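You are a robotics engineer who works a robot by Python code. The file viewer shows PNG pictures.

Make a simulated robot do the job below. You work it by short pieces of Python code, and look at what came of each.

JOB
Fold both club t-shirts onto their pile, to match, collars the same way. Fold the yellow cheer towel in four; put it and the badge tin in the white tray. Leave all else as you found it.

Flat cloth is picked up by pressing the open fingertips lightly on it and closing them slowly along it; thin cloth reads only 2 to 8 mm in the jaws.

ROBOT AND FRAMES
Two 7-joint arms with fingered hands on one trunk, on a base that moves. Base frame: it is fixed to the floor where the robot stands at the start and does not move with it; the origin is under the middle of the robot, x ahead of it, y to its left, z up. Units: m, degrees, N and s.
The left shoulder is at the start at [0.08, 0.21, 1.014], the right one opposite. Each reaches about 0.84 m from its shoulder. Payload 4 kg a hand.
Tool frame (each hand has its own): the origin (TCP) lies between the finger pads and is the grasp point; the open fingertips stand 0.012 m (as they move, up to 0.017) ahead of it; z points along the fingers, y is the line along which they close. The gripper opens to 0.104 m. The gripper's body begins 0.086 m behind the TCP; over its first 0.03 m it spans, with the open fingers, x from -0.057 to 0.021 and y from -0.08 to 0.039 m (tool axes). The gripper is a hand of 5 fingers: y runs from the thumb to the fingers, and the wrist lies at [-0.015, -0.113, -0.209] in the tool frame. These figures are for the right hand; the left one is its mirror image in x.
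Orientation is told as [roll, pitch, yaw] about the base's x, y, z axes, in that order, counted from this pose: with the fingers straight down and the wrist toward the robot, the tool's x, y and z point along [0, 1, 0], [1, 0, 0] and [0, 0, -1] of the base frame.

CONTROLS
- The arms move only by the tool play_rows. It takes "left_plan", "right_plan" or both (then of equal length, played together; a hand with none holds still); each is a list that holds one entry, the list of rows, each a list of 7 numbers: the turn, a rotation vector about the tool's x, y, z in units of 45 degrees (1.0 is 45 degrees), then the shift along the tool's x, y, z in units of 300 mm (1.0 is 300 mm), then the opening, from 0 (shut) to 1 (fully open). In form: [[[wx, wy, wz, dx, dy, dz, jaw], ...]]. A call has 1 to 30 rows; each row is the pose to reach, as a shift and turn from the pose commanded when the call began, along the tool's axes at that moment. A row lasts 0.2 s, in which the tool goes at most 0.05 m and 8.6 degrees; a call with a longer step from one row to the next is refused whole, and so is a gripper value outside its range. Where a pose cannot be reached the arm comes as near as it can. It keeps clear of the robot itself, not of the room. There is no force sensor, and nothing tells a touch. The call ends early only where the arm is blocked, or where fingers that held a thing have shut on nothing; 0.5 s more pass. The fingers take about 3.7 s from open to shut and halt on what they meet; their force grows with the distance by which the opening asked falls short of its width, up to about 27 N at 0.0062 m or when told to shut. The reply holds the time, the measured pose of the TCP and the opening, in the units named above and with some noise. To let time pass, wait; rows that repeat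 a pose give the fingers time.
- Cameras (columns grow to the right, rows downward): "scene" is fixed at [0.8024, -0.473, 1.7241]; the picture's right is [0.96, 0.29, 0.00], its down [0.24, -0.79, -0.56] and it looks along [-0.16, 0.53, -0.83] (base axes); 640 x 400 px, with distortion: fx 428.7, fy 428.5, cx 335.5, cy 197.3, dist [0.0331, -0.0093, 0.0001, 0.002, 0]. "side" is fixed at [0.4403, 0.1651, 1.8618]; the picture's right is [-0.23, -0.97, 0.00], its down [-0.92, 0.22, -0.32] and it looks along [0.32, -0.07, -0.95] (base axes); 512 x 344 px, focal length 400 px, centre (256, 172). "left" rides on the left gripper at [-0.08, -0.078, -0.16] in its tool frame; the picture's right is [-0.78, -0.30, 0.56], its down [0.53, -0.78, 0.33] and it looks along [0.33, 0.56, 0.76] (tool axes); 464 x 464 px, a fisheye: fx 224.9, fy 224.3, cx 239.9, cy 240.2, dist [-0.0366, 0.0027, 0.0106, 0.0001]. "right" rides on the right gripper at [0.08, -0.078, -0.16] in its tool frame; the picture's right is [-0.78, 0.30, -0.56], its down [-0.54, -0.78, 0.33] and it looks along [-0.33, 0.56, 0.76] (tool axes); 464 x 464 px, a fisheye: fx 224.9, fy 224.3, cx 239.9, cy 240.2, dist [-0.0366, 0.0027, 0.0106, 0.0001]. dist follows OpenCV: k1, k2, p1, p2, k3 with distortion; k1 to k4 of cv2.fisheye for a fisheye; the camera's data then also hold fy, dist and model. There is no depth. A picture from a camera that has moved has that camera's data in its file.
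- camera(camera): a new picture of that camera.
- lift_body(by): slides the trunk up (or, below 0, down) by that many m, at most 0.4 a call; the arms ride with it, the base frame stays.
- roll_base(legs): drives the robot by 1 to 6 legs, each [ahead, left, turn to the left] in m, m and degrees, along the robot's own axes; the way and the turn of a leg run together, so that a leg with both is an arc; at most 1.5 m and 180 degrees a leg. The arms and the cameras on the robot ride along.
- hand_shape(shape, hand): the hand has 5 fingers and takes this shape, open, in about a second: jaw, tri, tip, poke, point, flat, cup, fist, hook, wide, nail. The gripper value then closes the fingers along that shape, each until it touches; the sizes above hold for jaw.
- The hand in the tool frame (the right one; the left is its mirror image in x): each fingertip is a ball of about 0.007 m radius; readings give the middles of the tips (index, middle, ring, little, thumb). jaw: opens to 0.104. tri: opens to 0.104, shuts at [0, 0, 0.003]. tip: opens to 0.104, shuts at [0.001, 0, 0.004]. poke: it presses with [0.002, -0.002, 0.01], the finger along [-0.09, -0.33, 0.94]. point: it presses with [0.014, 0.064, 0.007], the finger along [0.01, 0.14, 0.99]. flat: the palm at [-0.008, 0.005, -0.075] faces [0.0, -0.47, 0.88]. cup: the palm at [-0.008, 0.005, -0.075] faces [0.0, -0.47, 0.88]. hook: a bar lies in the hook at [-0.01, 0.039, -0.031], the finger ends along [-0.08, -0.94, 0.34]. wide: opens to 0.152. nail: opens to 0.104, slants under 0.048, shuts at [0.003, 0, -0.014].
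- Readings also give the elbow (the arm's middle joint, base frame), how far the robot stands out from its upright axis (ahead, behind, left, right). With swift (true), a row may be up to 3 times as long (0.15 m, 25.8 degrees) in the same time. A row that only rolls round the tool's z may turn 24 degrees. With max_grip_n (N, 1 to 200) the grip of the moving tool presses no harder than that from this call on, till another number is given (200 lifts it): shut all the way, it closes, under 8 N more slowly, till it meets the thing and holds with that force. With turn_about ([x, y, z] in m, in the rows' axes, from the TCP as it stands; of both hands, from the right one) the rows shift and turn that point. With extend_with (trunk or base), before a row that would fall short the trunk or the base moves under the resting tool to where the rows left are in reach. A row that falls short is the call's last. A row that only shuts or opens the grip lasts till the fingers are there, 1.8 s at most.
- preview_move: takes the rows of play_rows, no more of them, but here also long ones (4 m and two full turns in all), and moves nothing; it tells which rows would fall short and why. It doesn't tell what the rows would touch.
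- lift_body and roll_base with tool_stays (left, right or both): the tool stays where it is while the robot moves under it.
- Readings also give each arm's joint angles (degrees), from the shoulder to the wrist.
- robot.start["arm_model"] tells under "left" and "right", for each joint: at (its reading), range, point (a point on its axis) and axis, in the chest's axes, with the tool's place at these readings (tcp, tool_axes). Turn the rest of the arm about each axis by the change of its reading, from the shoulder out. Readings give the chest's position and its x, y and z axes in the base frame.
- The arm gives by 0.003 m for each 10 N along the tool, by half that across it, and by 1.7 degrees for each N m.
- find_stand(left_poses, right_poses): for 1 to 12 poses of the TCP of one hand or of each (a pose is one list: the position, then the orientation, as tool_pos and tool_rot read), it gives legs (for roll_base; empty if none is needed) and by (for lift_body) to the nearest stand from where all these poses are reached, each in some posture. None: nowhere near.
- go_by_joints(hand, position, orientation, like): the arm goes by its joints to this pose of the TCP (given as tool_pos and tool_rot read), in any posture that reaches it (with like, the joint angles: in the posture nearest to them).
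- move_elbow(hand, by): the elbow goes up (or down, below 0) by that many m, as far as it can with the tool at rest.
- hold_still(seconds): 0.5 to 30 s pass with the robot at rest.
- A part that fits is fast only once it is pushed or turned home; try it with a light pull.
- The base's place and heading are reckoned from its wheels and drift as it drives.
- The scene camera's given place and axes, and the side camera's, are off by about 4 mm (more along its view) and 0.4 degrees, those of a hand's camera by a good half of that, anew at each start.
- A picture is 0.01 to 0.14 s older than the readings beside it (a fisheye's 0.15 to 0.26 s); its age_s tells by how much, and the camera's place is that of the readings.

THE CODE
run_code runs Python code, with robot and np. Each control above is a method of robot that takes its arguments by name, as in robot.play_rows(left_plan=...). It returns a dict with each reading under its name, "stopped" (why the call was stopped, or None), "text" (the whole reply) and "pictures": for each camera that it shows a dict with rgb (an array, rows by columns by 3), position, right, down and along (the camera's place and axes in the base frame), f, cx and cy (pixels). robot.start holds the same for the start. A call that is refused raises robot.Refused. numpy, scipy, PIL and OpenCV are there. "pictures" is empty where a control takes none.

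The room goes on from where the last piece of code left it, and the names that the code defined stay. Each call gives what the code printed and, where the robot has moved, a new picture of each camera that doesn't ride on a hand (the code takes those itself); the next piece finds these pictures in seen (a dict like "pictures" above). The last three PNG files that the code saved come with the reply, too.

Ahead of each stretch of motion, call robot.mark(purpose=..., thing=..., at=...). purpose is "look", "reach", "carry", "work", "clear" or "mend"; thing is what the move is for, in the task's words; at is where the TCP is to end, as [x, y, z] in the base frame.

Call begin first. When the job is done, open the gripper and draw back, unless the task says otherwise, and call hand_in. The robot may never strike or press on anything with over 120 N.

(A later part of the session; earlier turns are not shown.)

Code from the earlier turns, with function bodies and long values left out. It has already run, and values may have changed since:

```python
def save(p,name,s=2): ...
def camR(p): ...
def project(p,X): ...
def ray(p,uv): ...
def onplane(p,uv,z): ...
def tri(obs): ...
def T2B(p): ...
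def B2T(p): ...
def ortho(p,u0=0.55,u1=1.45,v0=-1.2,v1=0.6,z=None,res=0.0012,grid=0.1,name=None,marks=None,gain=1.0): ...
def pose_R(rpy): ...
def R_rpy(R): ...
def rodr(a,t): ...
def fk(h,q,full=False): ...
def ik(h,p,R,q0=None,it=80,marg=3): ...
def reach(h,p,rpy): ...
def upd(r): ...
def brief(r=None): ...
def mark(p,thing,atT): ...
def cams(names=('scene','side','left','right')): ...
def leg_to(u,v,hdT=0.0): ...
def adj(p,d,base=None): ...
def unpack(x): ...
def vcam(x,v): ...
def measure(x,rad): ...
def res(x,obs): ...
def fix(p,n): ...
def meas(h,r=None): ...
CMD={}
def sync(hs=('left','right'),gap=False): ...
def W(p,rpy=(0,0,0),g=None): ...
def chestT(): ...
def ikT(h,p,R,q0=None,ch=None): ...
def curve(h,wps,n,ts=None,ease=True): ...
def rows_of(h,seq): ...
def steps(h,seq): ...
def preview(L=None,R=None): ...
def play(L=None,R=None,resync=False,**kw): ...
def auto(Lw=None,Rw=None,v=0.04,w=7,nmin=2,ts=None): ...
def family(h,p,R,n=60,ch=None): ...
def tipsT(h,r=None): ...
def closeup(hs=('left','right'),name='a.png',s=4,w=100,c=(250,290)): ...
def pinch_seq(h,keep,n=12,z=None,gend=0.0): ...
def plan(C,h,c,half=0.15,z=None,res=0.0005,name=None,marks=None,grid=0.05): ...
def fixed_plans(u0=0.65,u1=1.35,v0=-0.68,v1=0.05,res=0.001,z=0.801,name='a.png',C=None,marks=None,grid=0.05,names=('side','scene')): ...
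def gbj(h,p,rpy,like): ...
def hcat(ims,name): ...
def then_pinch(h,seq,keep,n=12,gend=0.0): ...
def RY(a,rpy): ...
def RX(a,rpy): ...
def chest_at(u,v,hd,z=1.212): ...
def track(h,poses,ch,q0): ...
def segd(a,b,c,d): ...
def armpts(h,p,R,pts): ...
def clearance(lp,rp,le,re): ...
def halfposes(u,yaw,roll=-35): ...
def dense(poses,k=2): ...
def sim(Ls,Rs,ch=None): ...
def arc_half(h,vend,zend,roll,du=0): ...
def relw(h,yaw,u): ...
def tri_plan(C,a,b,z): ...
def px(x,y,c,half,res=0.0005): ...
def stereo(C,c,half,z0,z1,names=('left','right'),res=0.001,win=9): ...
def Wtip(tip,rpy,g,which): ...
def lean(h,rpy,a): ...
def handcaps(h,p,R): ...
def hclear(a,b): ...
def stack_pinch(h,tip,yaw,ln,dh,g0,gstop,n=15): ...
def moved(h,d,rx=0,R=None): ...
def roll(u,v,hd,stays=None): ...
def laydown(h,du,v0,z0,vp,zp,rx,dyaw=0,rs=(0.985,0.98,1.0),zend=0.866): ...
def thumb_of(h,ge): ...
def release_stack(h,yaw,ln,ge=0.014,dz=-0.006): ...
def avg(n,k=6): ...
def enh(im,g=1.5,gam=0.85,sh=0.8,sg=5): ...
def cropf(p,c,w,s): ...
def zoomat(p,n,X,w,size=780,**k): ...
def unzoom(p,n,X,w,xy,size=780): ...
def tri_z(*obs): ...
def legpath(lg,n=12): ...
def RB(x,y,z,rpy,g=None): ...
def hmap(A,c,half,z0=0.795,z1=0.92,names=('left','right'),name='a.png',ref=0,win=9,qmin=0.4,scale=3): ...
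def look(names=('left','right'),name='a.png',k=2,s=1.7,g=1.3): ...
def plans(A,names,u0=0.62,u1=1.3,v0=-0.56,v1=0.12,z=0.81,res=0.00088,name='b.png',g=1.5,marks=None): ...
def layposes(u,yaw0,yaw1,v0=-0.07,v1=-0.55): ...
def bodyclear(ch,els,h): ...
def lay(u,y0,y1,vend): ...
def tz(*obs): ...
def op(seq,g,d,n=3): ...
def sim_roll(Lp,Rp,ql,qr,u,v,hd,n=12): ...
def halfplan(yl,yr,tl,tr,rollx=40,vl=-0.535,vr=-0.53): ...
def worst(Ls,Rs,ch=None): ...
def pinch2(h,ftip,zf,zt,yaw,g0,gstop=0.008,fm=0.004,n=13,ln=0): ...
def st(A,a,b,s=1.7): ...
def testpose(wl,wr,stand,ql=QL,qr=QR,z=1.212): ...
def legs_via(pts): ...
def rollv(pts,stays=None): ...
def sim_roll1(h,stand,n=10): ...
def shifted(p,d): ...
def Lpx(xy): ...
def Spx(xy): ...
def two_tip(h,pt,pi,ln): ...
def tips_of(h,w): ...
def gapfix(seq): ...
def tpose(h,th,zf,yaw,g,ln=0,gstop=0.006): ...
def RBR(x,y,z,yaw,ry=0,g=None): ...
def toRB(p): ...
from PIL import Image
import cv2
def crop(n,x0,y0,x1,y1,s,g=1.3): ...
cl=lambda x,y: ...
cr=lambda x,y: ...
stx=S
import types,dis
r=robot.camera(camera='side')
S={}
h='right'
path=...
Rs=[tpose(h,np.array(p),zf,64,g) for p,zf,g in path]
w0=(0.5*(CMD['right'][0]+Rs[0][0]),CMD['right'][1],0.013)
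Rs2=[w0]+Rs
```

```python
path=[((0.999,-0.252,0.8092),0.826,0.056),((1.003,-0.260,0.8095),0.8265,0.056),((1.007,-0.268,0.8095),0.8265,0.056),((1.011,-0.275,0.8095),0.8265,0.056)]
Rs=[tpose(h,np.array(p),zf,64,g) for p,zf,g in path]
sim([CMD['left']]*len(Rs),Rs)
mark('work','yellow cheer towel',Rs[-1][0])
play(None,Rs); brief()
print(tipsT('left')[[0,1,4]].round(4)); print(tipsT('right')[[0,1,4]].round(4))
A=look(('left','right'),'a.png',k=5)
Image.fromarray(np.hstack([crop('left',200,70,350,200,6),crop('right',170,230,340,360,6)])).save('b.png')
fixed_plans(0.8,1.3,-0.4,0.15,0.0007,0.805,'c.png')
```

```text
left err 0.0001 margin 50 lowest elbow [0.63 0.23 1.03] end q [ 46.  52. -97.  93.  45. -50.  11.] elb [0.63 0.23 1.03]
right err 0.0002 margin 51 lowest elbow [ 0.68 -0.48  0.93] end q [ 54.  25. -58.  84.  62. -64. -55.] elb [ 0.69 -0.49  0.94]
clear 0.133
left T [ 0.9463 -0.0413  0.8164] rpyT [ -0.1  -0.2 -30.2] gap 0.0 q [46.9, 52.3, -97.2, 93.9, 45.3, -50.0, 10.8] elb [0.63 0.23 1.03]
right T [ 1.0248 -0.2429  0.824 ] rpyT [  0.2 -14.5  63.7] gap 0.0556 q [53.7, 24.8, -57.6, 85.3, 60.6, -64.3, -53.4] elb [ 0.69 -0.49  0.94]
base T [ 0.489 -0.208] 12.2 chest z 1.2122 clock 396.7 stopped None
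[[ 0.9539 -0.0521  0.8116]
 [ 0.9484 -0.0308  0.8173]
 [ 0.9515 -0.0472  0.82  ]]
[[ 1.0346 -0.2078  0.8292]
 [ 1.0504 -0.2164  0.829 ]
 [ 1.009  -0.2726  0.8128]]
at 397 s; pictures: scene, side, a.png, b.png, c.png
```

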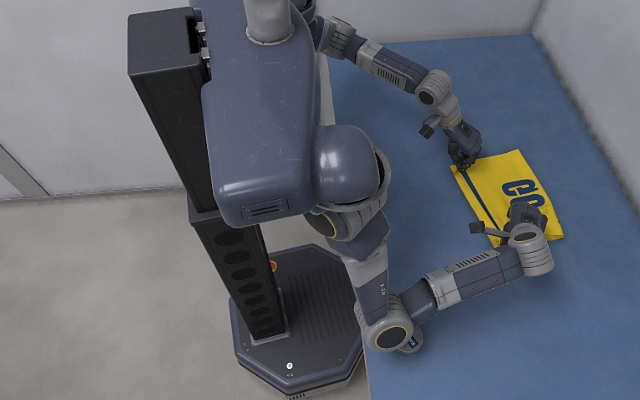

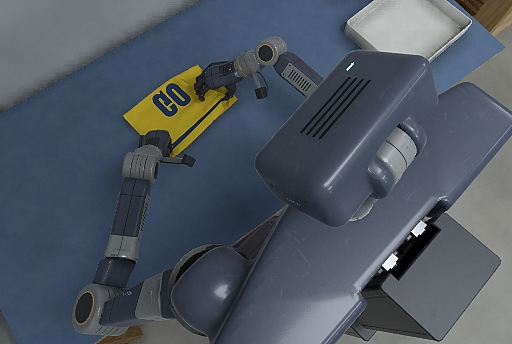

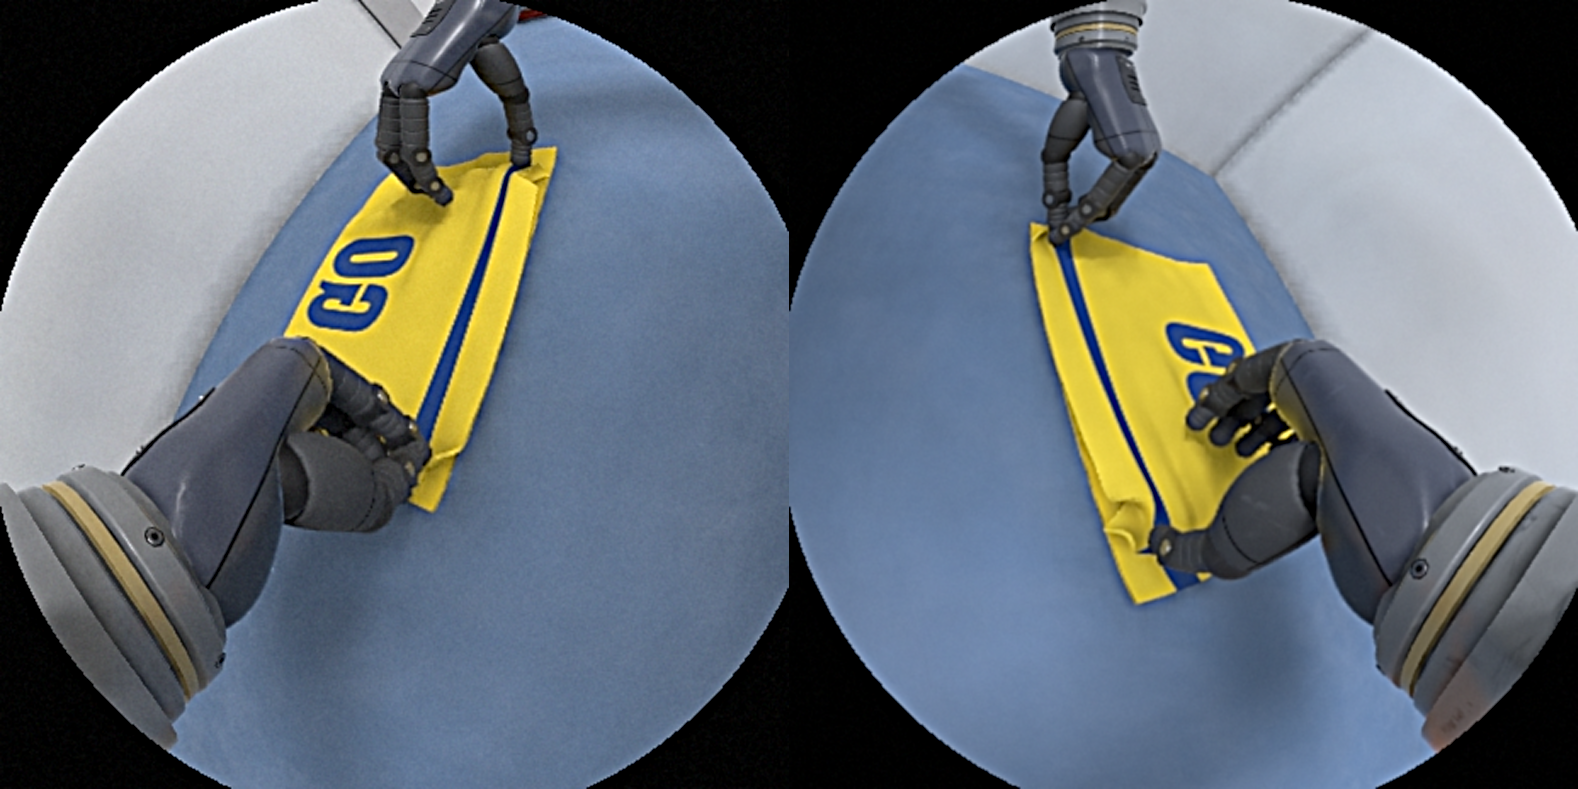

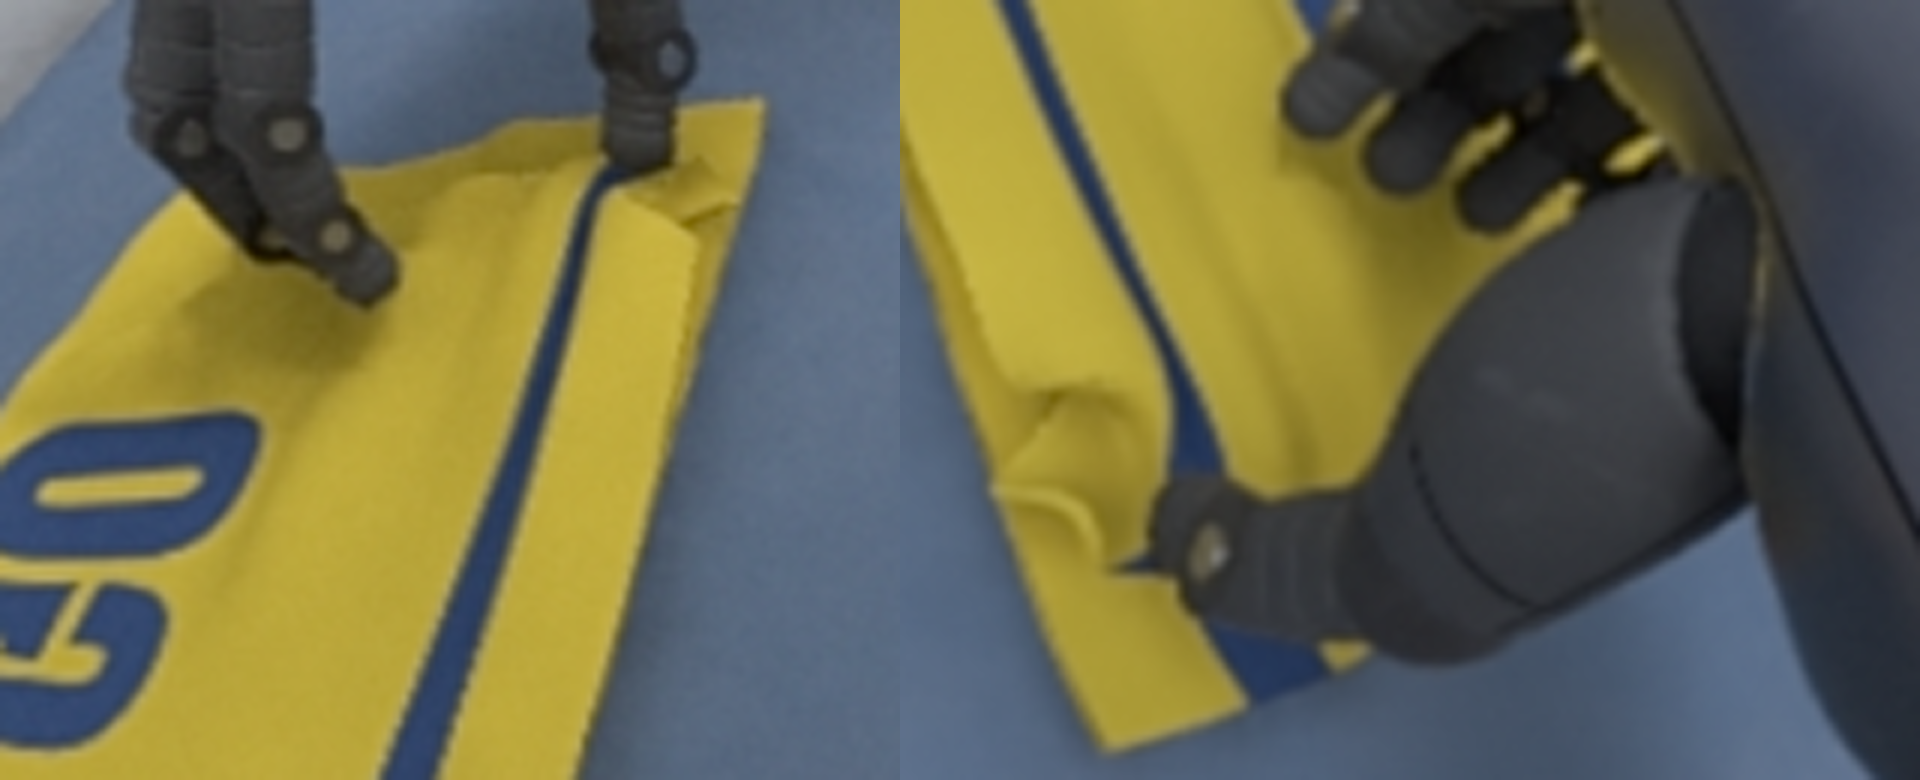

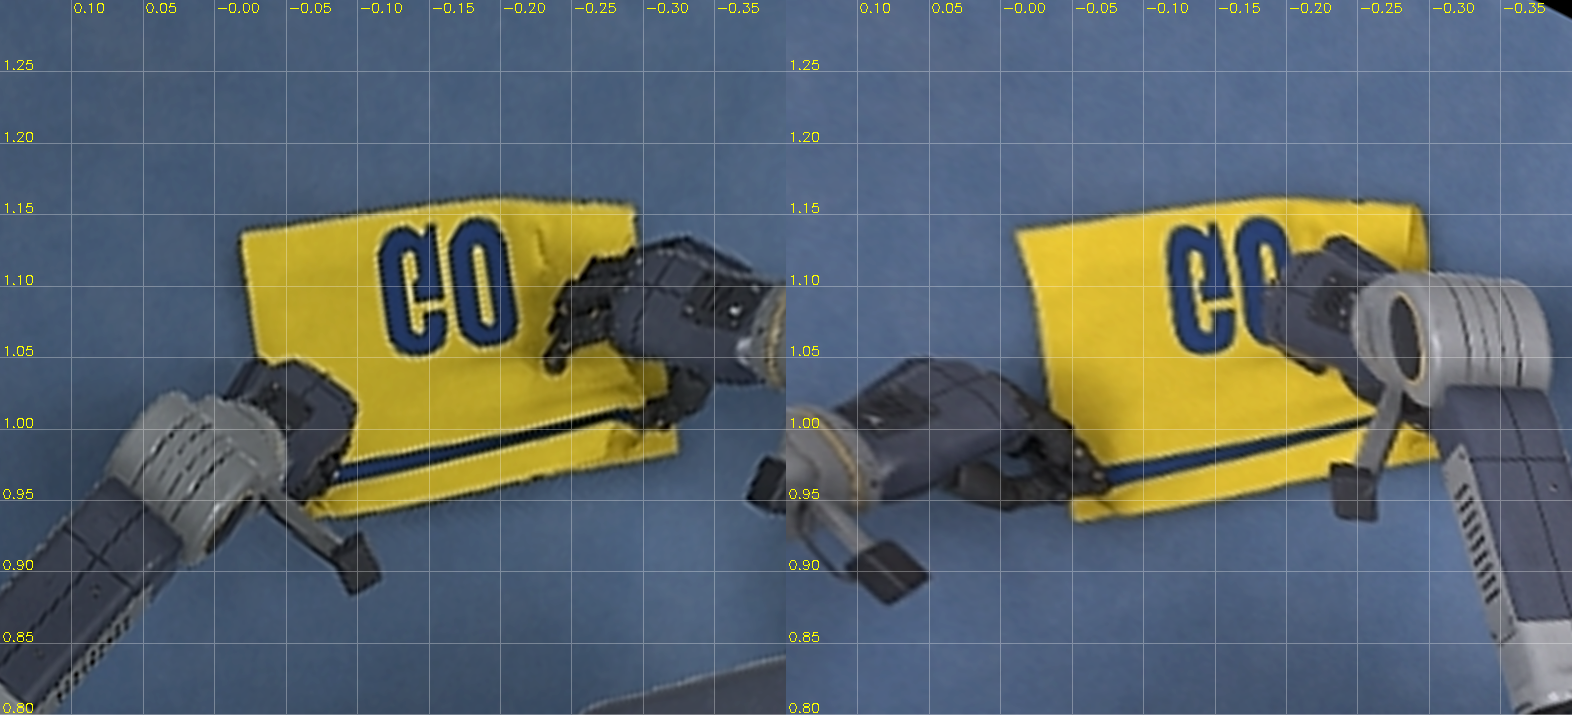

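```python
path=[((1.011,-0.276,0.8135),0.829,0.056),((1.012,-0.280,0.819),0.833,0.056),((1.013,-0.287,0.830),0.840,0.056),((1.014,-0.293,0.842),0.848,0.056)]
Rs=[tpose(h,np.array(p),zf,64,g) for p,zf,g in path]
mark('work','yellow cheer towel',Rs[-1][0])
play(None,Rs); brief()
print(tipsT('left')[[0,1,4]].round(4)); print(tipsT('right')[[0,1,4]].round(4))
A=look(('left','right'),'a.png',k=5)
Image.fromarray(np.hstack([crop('left',200,70,350,200,6),crop('right',160,200,330,330,6)])).save('b.png')
fixed_plans(0.8,1.3,-0.4,0.15,0.0007,0.805,'c.png')
```

```text
left T [ 0.9466 -0.0412  0.8163] rpyT [ -0.1  -0.1 -30.2] gap 0.0 q [47.0, 52.3, -97.2, 94.0, 45.3, -50.0, 10.8] elb [0.63 0.23 1.03]
right T [ 1.0294 -0.2615  0.8491] rpyT [ 0.1 -5.7 64. ] gap 0.0567 q [50.1, 32.9, -57.3, 87.2, 56.6, -72.3, -42.6] elb [ 0.72 -0.51  0.96]
base T [ 0.489 -0.208] 12.2 chest z 1.2122 clock 398.0 stopped None
[[ 0.9542 -0.052   0.8114]
 [ 0.9487 -0.0307  0.8172]
 [ 0.9518 -0.0471  0.8199]]
[[ 1.0391 -0.226   0.8488]
 [ 1.055  -0.2345  0.8487]
 [ 1.0133 -0.2936  0.8426]]
at 398 s; pictures: scene, side, a.png, b.png, c.png
```

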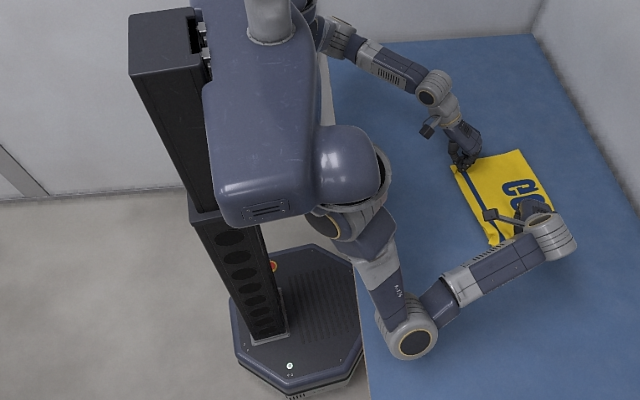

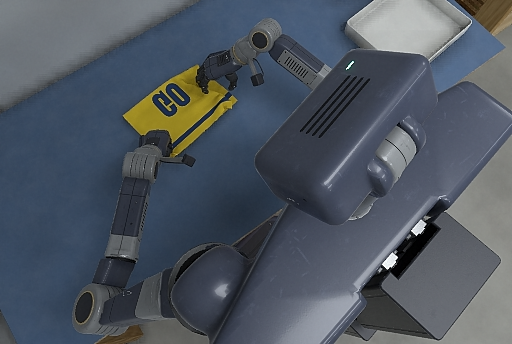

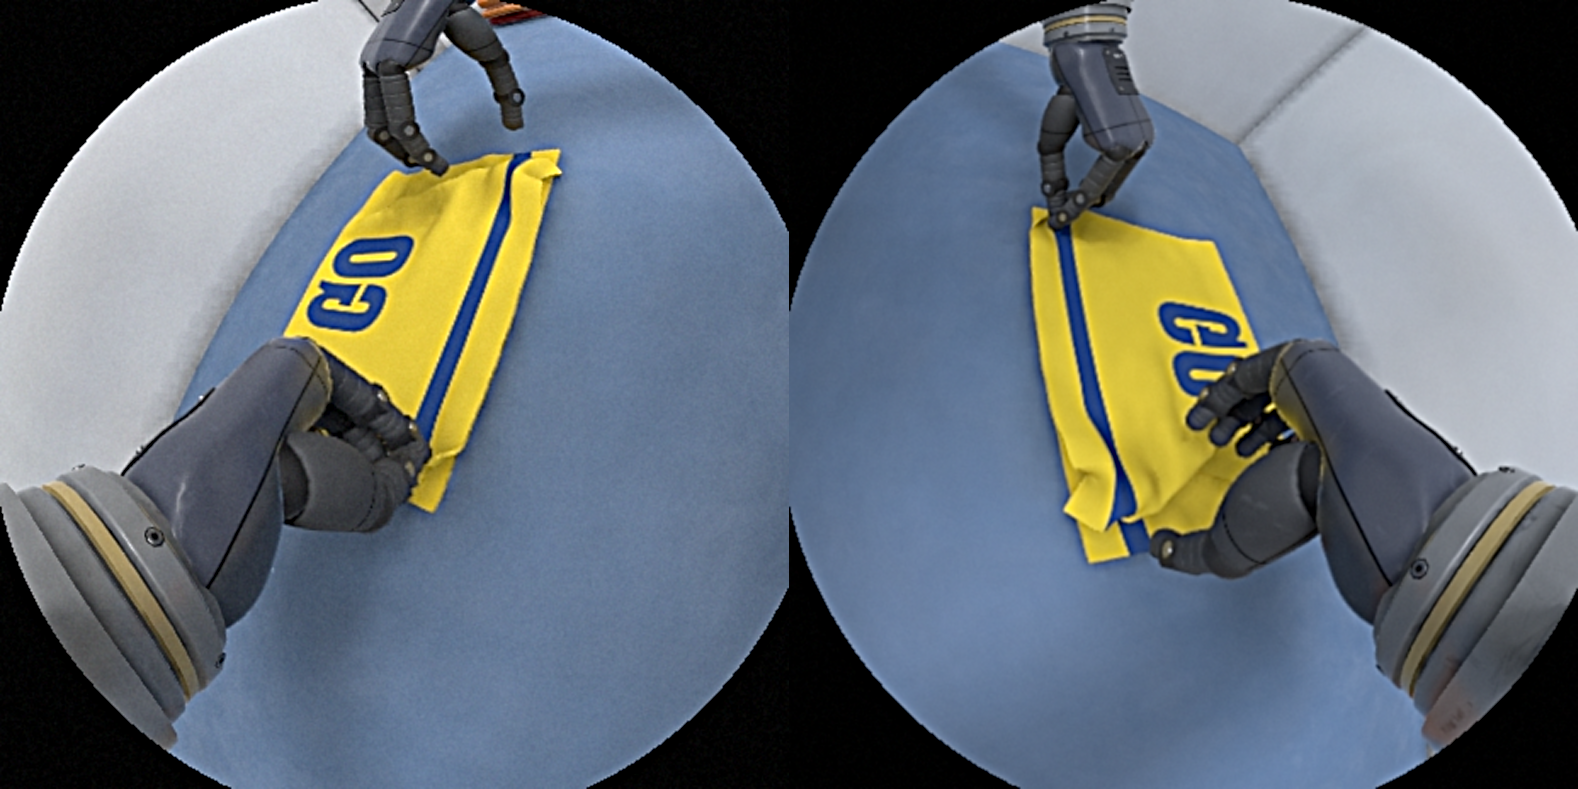

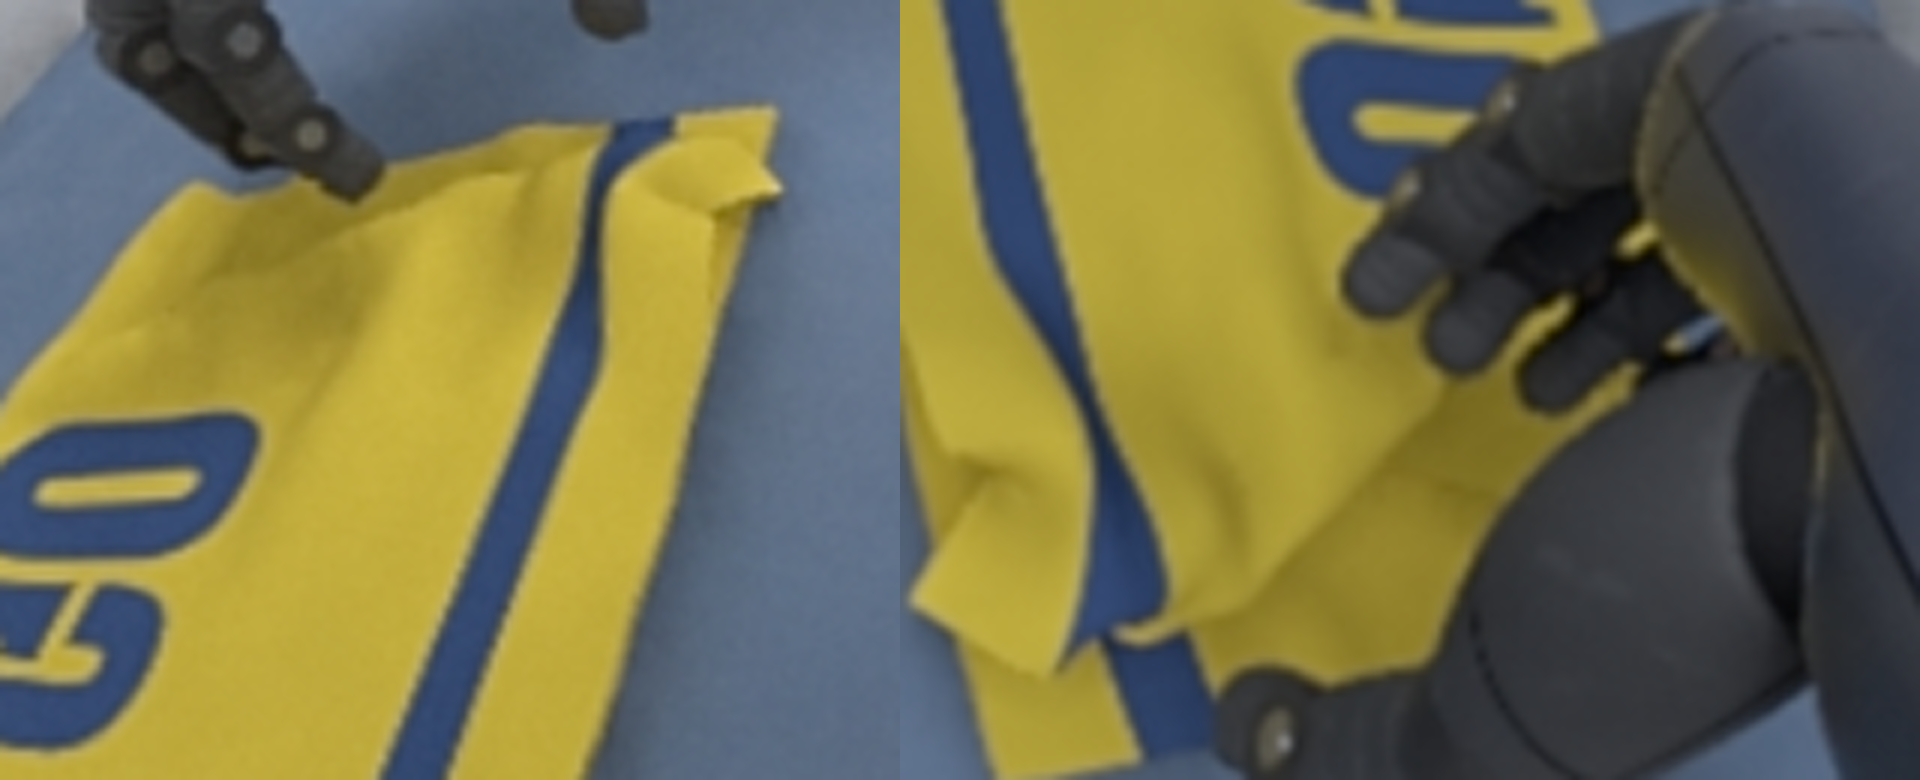

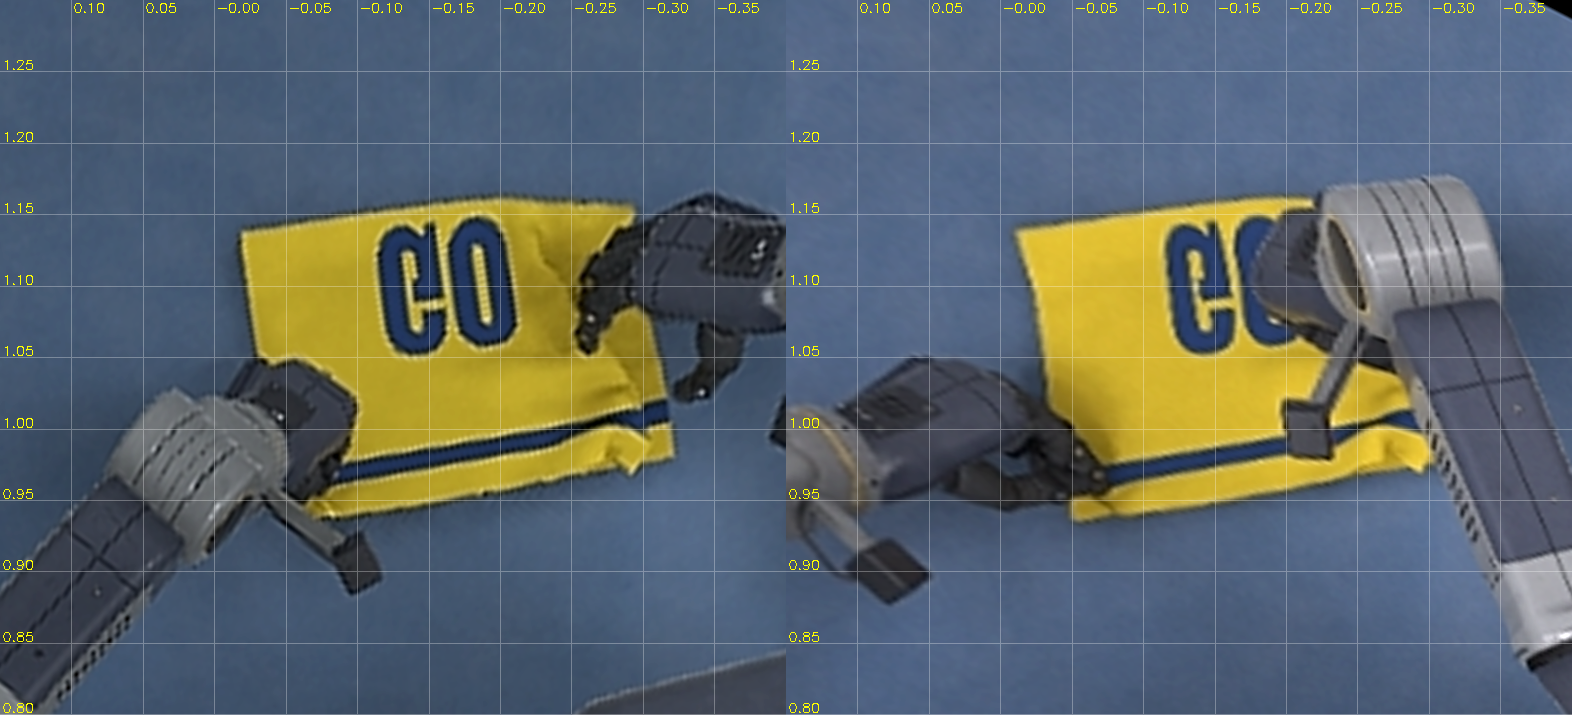

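```python
A=look(('left','right'),'a.png',k=10)
def enhy(im):
    # stretch brightness inside yellow
    f=im.astype(float); y=f[...,0]*0.5+f[...,1]*0.5
    m=(f[...,0]>f[...,2]*1.5)
    lo,hi=np.percentile(y[m],[1,99.5])
    g=np.clip((y-lo)/(hi-lo),0,1)*235+20
    out=im.copy(); out[m]=np.stack([g,g,g*0.6],-1)[m].astype(np.uint8); return out
a=enhy(crop('left',180,80,340,180,9,1.0)); 
b=enhy(crop('right',160,220,320,335,8,1.0))
Image.fromarray(a).save('a.png'); Image.fromarray(b).save('b.png')
p=avg('side',12); im=p['rgb']; c=cv2.resize(im[55:135,150:250].astype(np.uint8),None,fx=12,fy=12,interpolation=cv2.INTER_CUBIC)
Image.fromarray(enhy(c)).save('c.png')
```

```text
at 398 s; pictures: a.png, b.png, c.png
```

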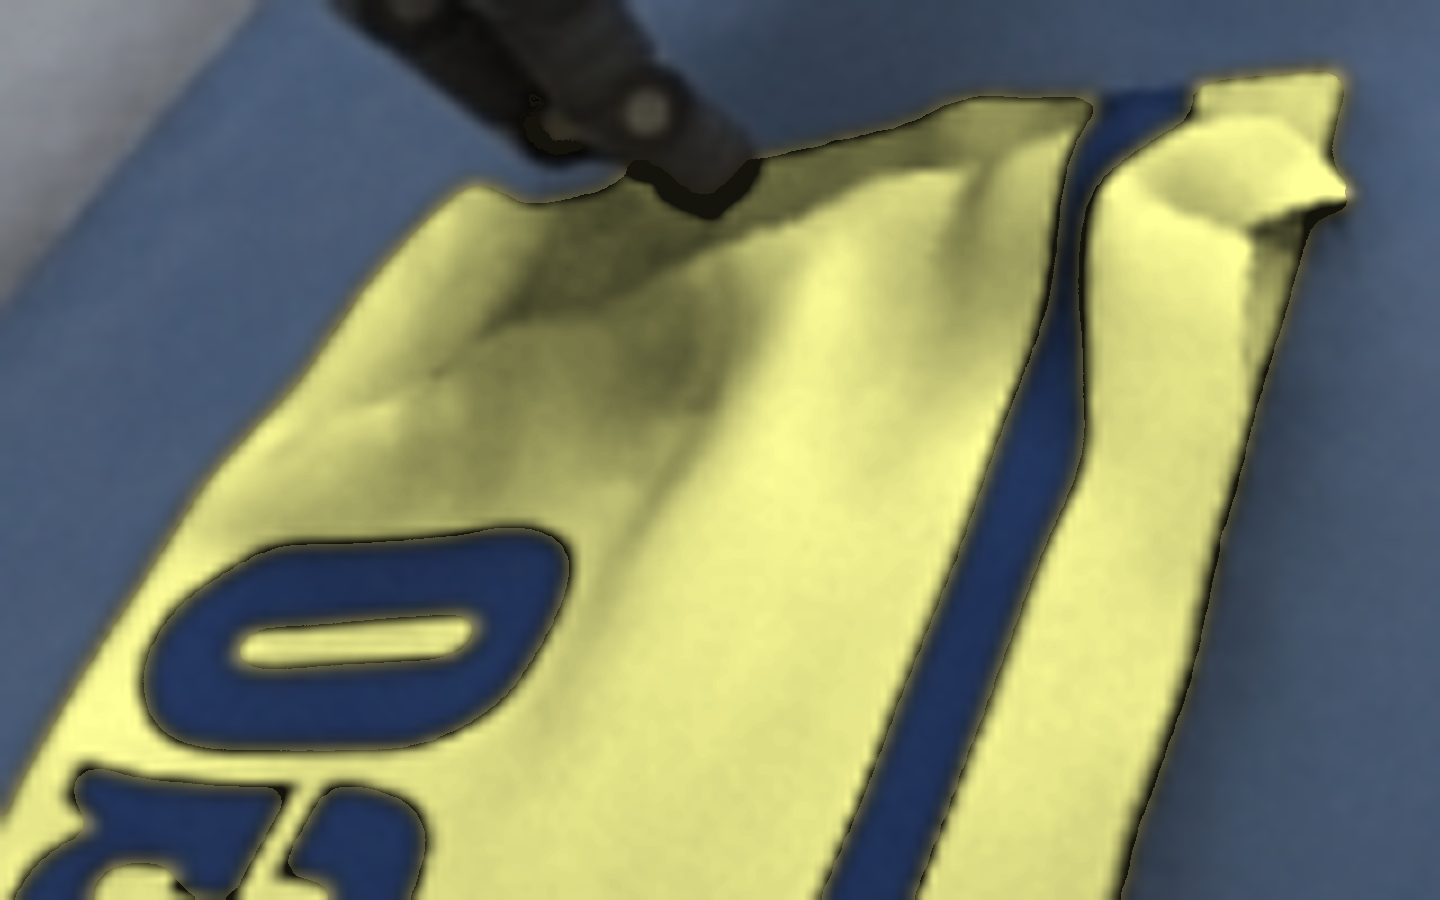

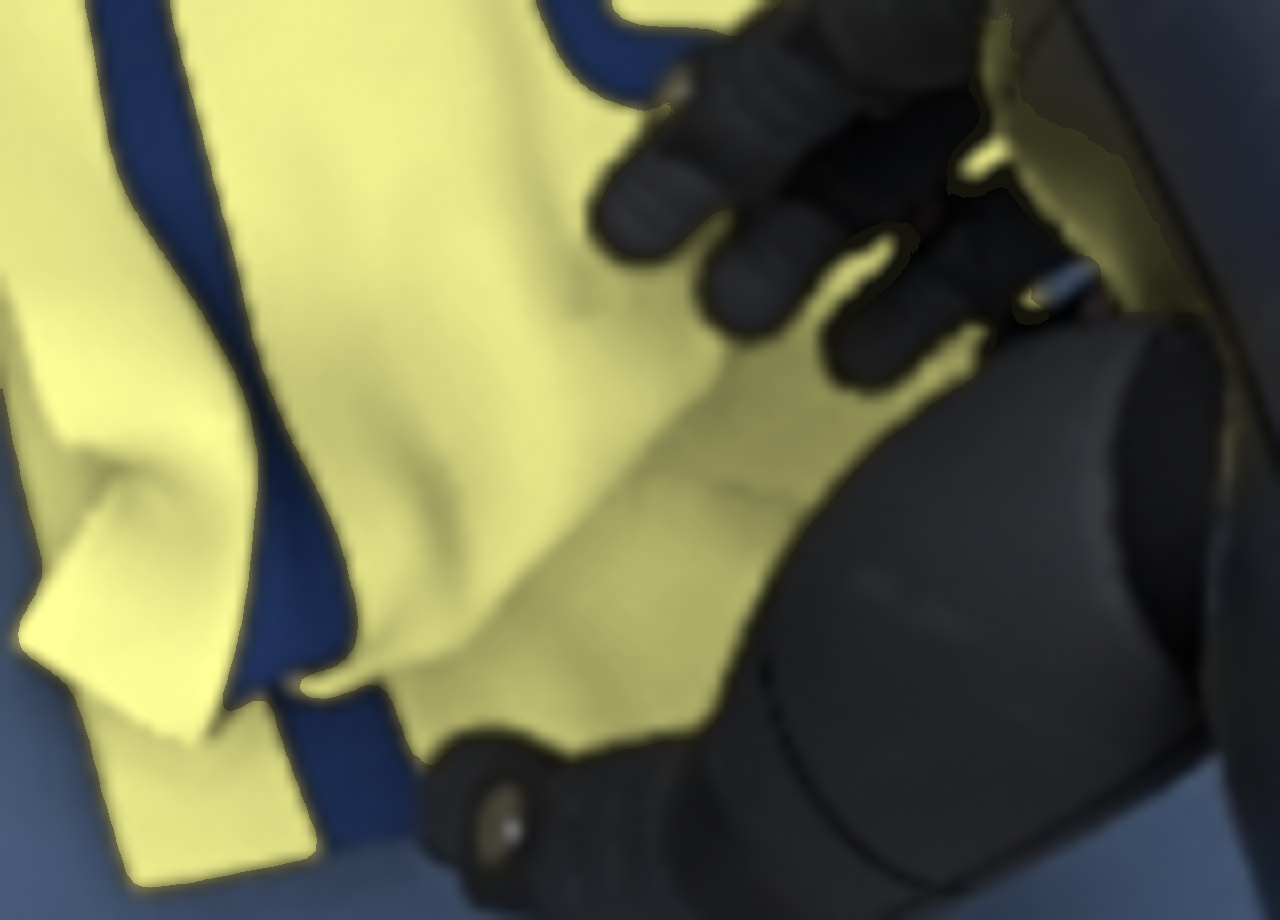

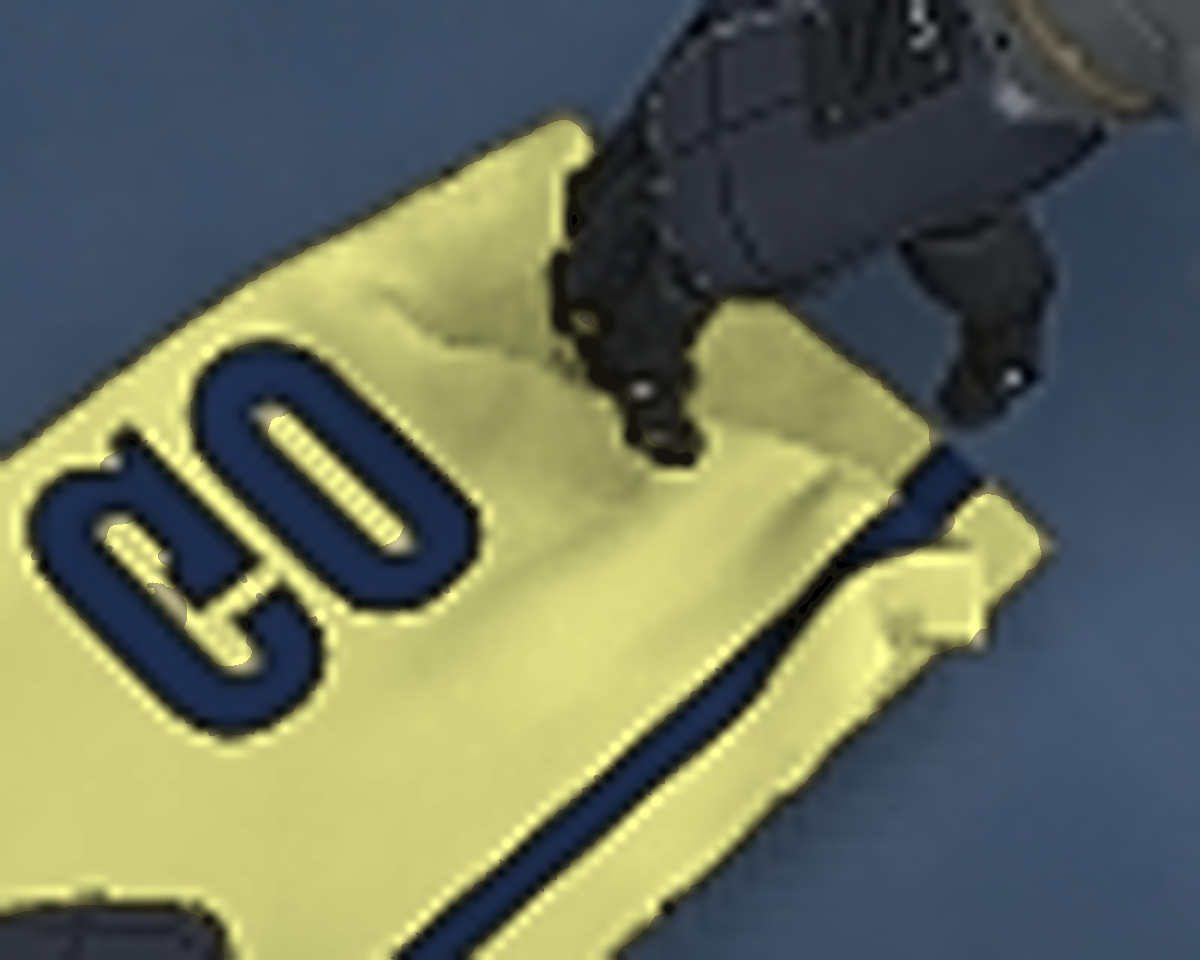

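```python
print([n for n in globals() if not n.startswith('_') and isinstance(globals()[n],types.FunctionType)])
cl=lambda x,y:(180+x/9,80+y/9); cr=lambda x,y:(160+x/8,220+y/8)
print('C2',stx(cl(1345,192),cr(20,635)))
print('C3',stx(cl(1340,72),cr(138,888)))
print('C2 edge bump',stx(cl(1255,117),cr(195,745)))
print('hem kink',stx(cl(1250,238),cr(65,443)))
print('stripe bottom',stx(cl(1197,82),cr(320,852)))
plans(A,('left','right'),0.93,1.23,-0.35,-0.13,0.81,0.00033,'b.png',1.0)
im=np.array(Image.open('b.png').convert('RGB')); Image.fromarray(enhy(im)).save('b.png')
```

```text
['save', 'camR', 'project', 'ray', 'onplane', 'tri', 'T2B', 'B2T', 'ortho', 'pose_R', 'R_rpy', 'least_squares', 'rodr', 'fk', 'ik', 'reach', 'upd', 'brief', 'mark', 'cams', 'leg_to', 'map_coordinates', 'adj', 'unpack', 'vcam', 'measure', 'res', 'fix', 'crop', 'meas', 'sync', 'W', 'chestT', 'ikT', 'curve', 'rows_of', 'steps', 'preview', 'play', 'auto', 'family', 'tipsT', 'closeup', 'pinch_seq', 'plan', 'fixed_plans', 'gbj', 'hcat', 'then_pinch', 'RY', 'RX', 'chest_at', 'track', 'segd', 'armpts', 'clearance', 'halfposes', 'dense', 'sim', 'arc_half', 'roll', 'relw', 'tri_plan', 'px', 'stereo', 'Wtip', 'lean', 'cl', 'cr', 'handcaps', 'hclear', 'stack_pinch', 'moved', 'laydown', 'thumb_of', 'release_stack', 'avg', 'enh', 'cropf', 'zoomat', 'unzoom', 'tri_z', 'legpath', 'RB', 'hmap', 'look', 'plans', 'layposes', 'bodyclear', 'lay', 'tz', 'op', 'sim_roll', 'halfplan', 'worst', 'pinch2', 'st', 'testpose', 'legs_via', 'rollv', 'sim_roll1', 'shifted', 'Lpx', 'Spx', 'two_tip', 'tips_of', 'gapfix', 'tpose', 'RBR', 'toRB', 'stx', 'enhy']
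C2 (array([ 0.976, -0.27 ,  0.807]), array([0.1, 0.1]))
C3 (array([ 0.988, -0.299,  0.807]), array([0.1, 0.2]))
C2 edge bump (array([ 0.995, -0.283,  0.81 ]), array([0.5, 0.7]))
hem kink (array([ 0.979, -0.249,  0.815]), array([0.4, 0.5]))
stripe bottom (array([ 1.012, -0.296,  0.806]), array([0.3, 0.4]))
at 398 s; pictures: b.png
```

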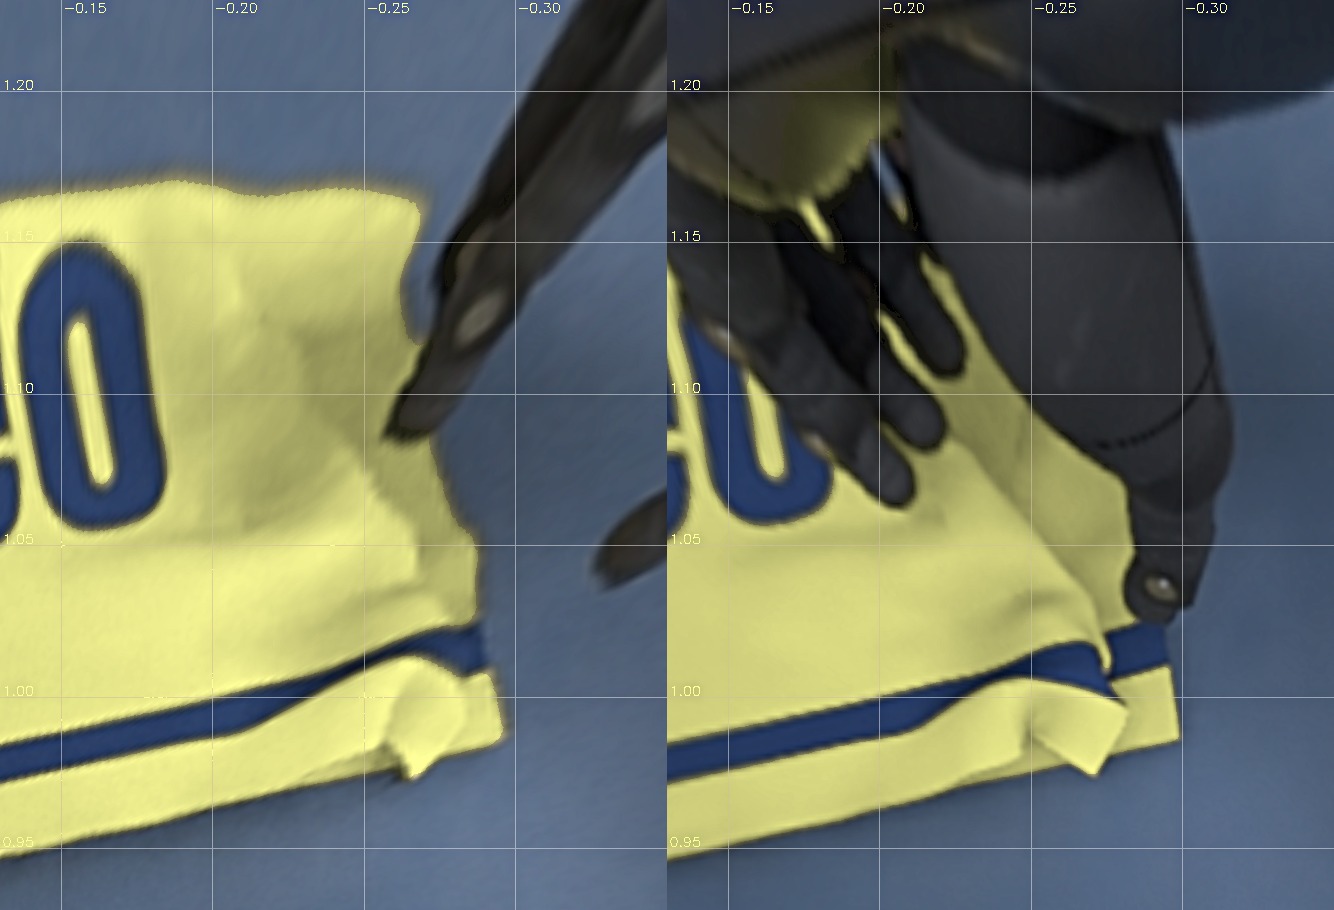

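```python
h='right'
th=np.array([1.008,-0.264,0.8105]); ix=np.array([1.098,-0.240,0.8105])
w1=two_tip(h,th,ix,0); print(np.round(w1[0],4),w1[2],np.round(tips_of(h,w1),4).tolist())
th2=np.array([0.984,-0.271,0.8103]); 
w2=two_tip(h,th2,ix,0); print(np.round(w2[0],4),w2[2],np.round(tips_of(h,w2),4).tolist())
wa=(w1[0]+[0,0,0.02],w1[1],w1[2]); wb=(w1[0]+[0,0,0.007],w1[1],w1[2])
Ls,Rs=auto(None,[wa,wb,w1],v=0.015,w=12,nmin=2)
print(len(Rs)); 
sp=[two_tip(h,th+(th2-th)*t,ix,0) for t in np.linspace(0.2,1,5)]
for w in Rs+sp: print(np.round(w[0],4),round(w[2],4),np.round(tips_of(h,w)[[0,3]],4).tolist())
print(preview(None,Rs+sp)); sim([CMD['left']]*len(Rs+sp),Rs+sp)
```

```text
[ 1.0535 -0.2549  0.814 ] 0.07694622100978618 [[1.098, -0.24, 0.8105], [1.1013, -0.2567, 0.8105], [1.1056, -0.2732, 0.8145], [1.008, -0.264, 0.8105]]
[ 1.0416 -0.2584  0.8139] 0.10198321914577524 [[1.098, -0.24, 0.8105], [1.1016, -0.2566, 0.8105], [1.1062, -0.273, 0.8145], [0.984, -0.271, 0.8103]]
12
[ 1.032  -0.2605  0.8485] 0.0571 [[1.0444, -0.2253, 0.8479], [1.0146, -0.2921, 0.8421]]
[ 1.0351 -0.2597  0.8484] 0.0586 [[1.0502, -0.2248, 0.8477], [1.0152, -0.2907, 0.8421]]
[ 1.0386 -0.2588  0.8481] 0.0605 [[1.0571, -0.2245, 0.8472], [1.0156, -0.2889, 0.8421]]
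[ 1.0421 -0.2579  0.8476] 0.0626 [[1.0645, -0.2247, 0.8465], [1.0157, -0.2865, 0.8419]]
[ 1.0455 -0.257   0.8468] 0.0649 [[1.0719, -0.2256, 0.8453], [1.0154, -0.2836, 0.8413]]
[ 1.0483 -0.2563  0.8454] 0.0673 [[1.0788, -0.2271, 0.8436], [1.0146, -0.2803, 0.8403]]
[ 1.0506 -0.2557  0.8436] 0.0697 [[1.085, -0.2293, 0.8414], [1.0134, -0.2767, 0.8389]]
[ 1.0521 -0.2553  0.8412] 0.072 [[1.0901, -0.232, 0.8386], [1.012, -0.273, 0.8369]]
[ 1.0531 -0.2551  0.8385] 0.0741 [[1.094, -0.2351, 0.8356], [1.0104, -0.2693, 0.8346]]
[ 1.0535 -0.255   0.8357] 0.076 [[1.0968, -0.2382, 0.8324], [1.0089, -0.2658, 0.832]]
[ 1.0535 -0.2549  0.8287] 0.0769 [[1.098, -0.24, 0.8252], [1.008, -0.264, 0.8252]]
[ 1.0535 -0.2549  0.814 ] 0.0769 [[1.098, -0.24, 0.8105], [1.008, -0.264, 0.8105]]
[ 1.0512 -0.2556  0.814 ] 0.082 [[1.098, -0.24, 0.8105], [1.0032, -0.2654, 0.8105]]
[ 1.0488 -0.2563  0.814 ] 0.087 [[1.098, -0.24, 0.8105], [0.9984, -0.2668, 0.8104]]
[ 1.0464 -0.257   0.8139] 0.092 [[1.098, -0.24, 0.8105], [0.9936, -0.2682, 0.8104]]
[ 1.044  -0.2577  0.8139] 0.097 [[1.098, -0.24, 0.8105], [0.9888, -0.2696, 0.8103]]
[ 1.0416 -0.2584  0.8139] 0.102 [[1.098, -0.24, 0.8105], [0.984, -0.271, 0.8103]]
every row is in reach
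right fingertips at the last pose, as now bent (base frame): [[1.086, 0.186, 0.811], [1.096, 0.172, 0.811], [1.106, 0.158, 0.815], [1.115, 0.148, 0.827], [1.031, 0.14, 0.811]]
left err 0.0000 margin 50 lowest elbow [0.63 0.23 1.03] end q [ 47.  52. -97.  93.  45. -50.  11.] elb [0.63 0.23 1.03]
right err 0.0001 margin 44 lowest elbow [ 0.69 -0.46  0.93] end q [ 39.  22. -57.  93.   6. -69.  21.] elb [ 0.69 -0.46  0.93]
clear 0.114
at 398 s; pictures: scene, side
```

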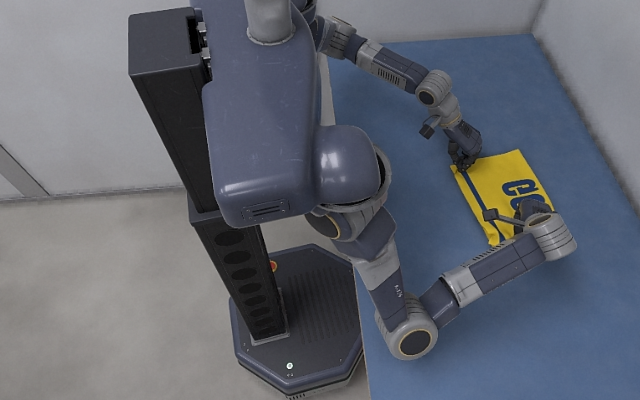

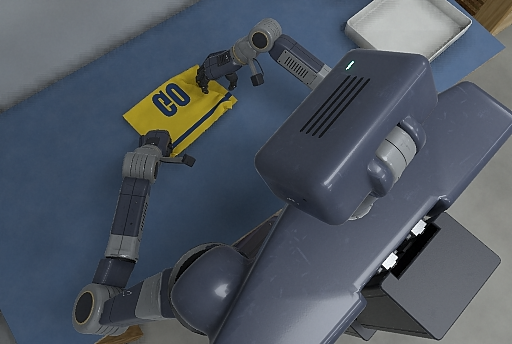

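```python
mark('work','yellow cheer towel',w2[0])
Rs1=Rs[:-1]
play(None,Rs1); brief()
print(tipsT('right')[[0,1,4]].round(4))
A=look(('left','right'),'a.png',k=6)
plans(A,('left','right'),0.93,1.23,-0.35,-0.13,0.81,0.00033,'b.png',1.0,marks=None)
im=np.array(Image.open('b.png').convert('RGB')); Image.fromarray(enhy(im)).save('b.png')
fixed_plans(0.9,1.25,-0.4,-0.1,0.0004,0.807,'c.png')
```

```text
left T [ 0.9465 -0.041   0.8163] rpyT [ -0.1  -0.1 -30.2] gap 0.0 q [47.0, 52.2, -97.3, 93.9, 45.2, -49.9, 10.8] elb [0.63 0.23 1.03]
right T [ 1.053  -0.2556  0.829 ] rpyT [ 0.2 -0.8 11.5] gap 0.0794 q [36.8, 25.4, -55.9, 92.2, 6.9, -71.0, 23.8] elb [ 0.71 -0.46  0.94]
base T [ 0.489 -0.208] 12.2 chest z 1.2128 clock 400.5 stopped None
[[ 1.0956 -0.241   0.8256]
 [ 1.0994 -0.2575  0.8263]
 [ 1.0073 -0.2652  0.8259]]
at 401 s; pictures: scene, side, a.png, b.png, c.png
```

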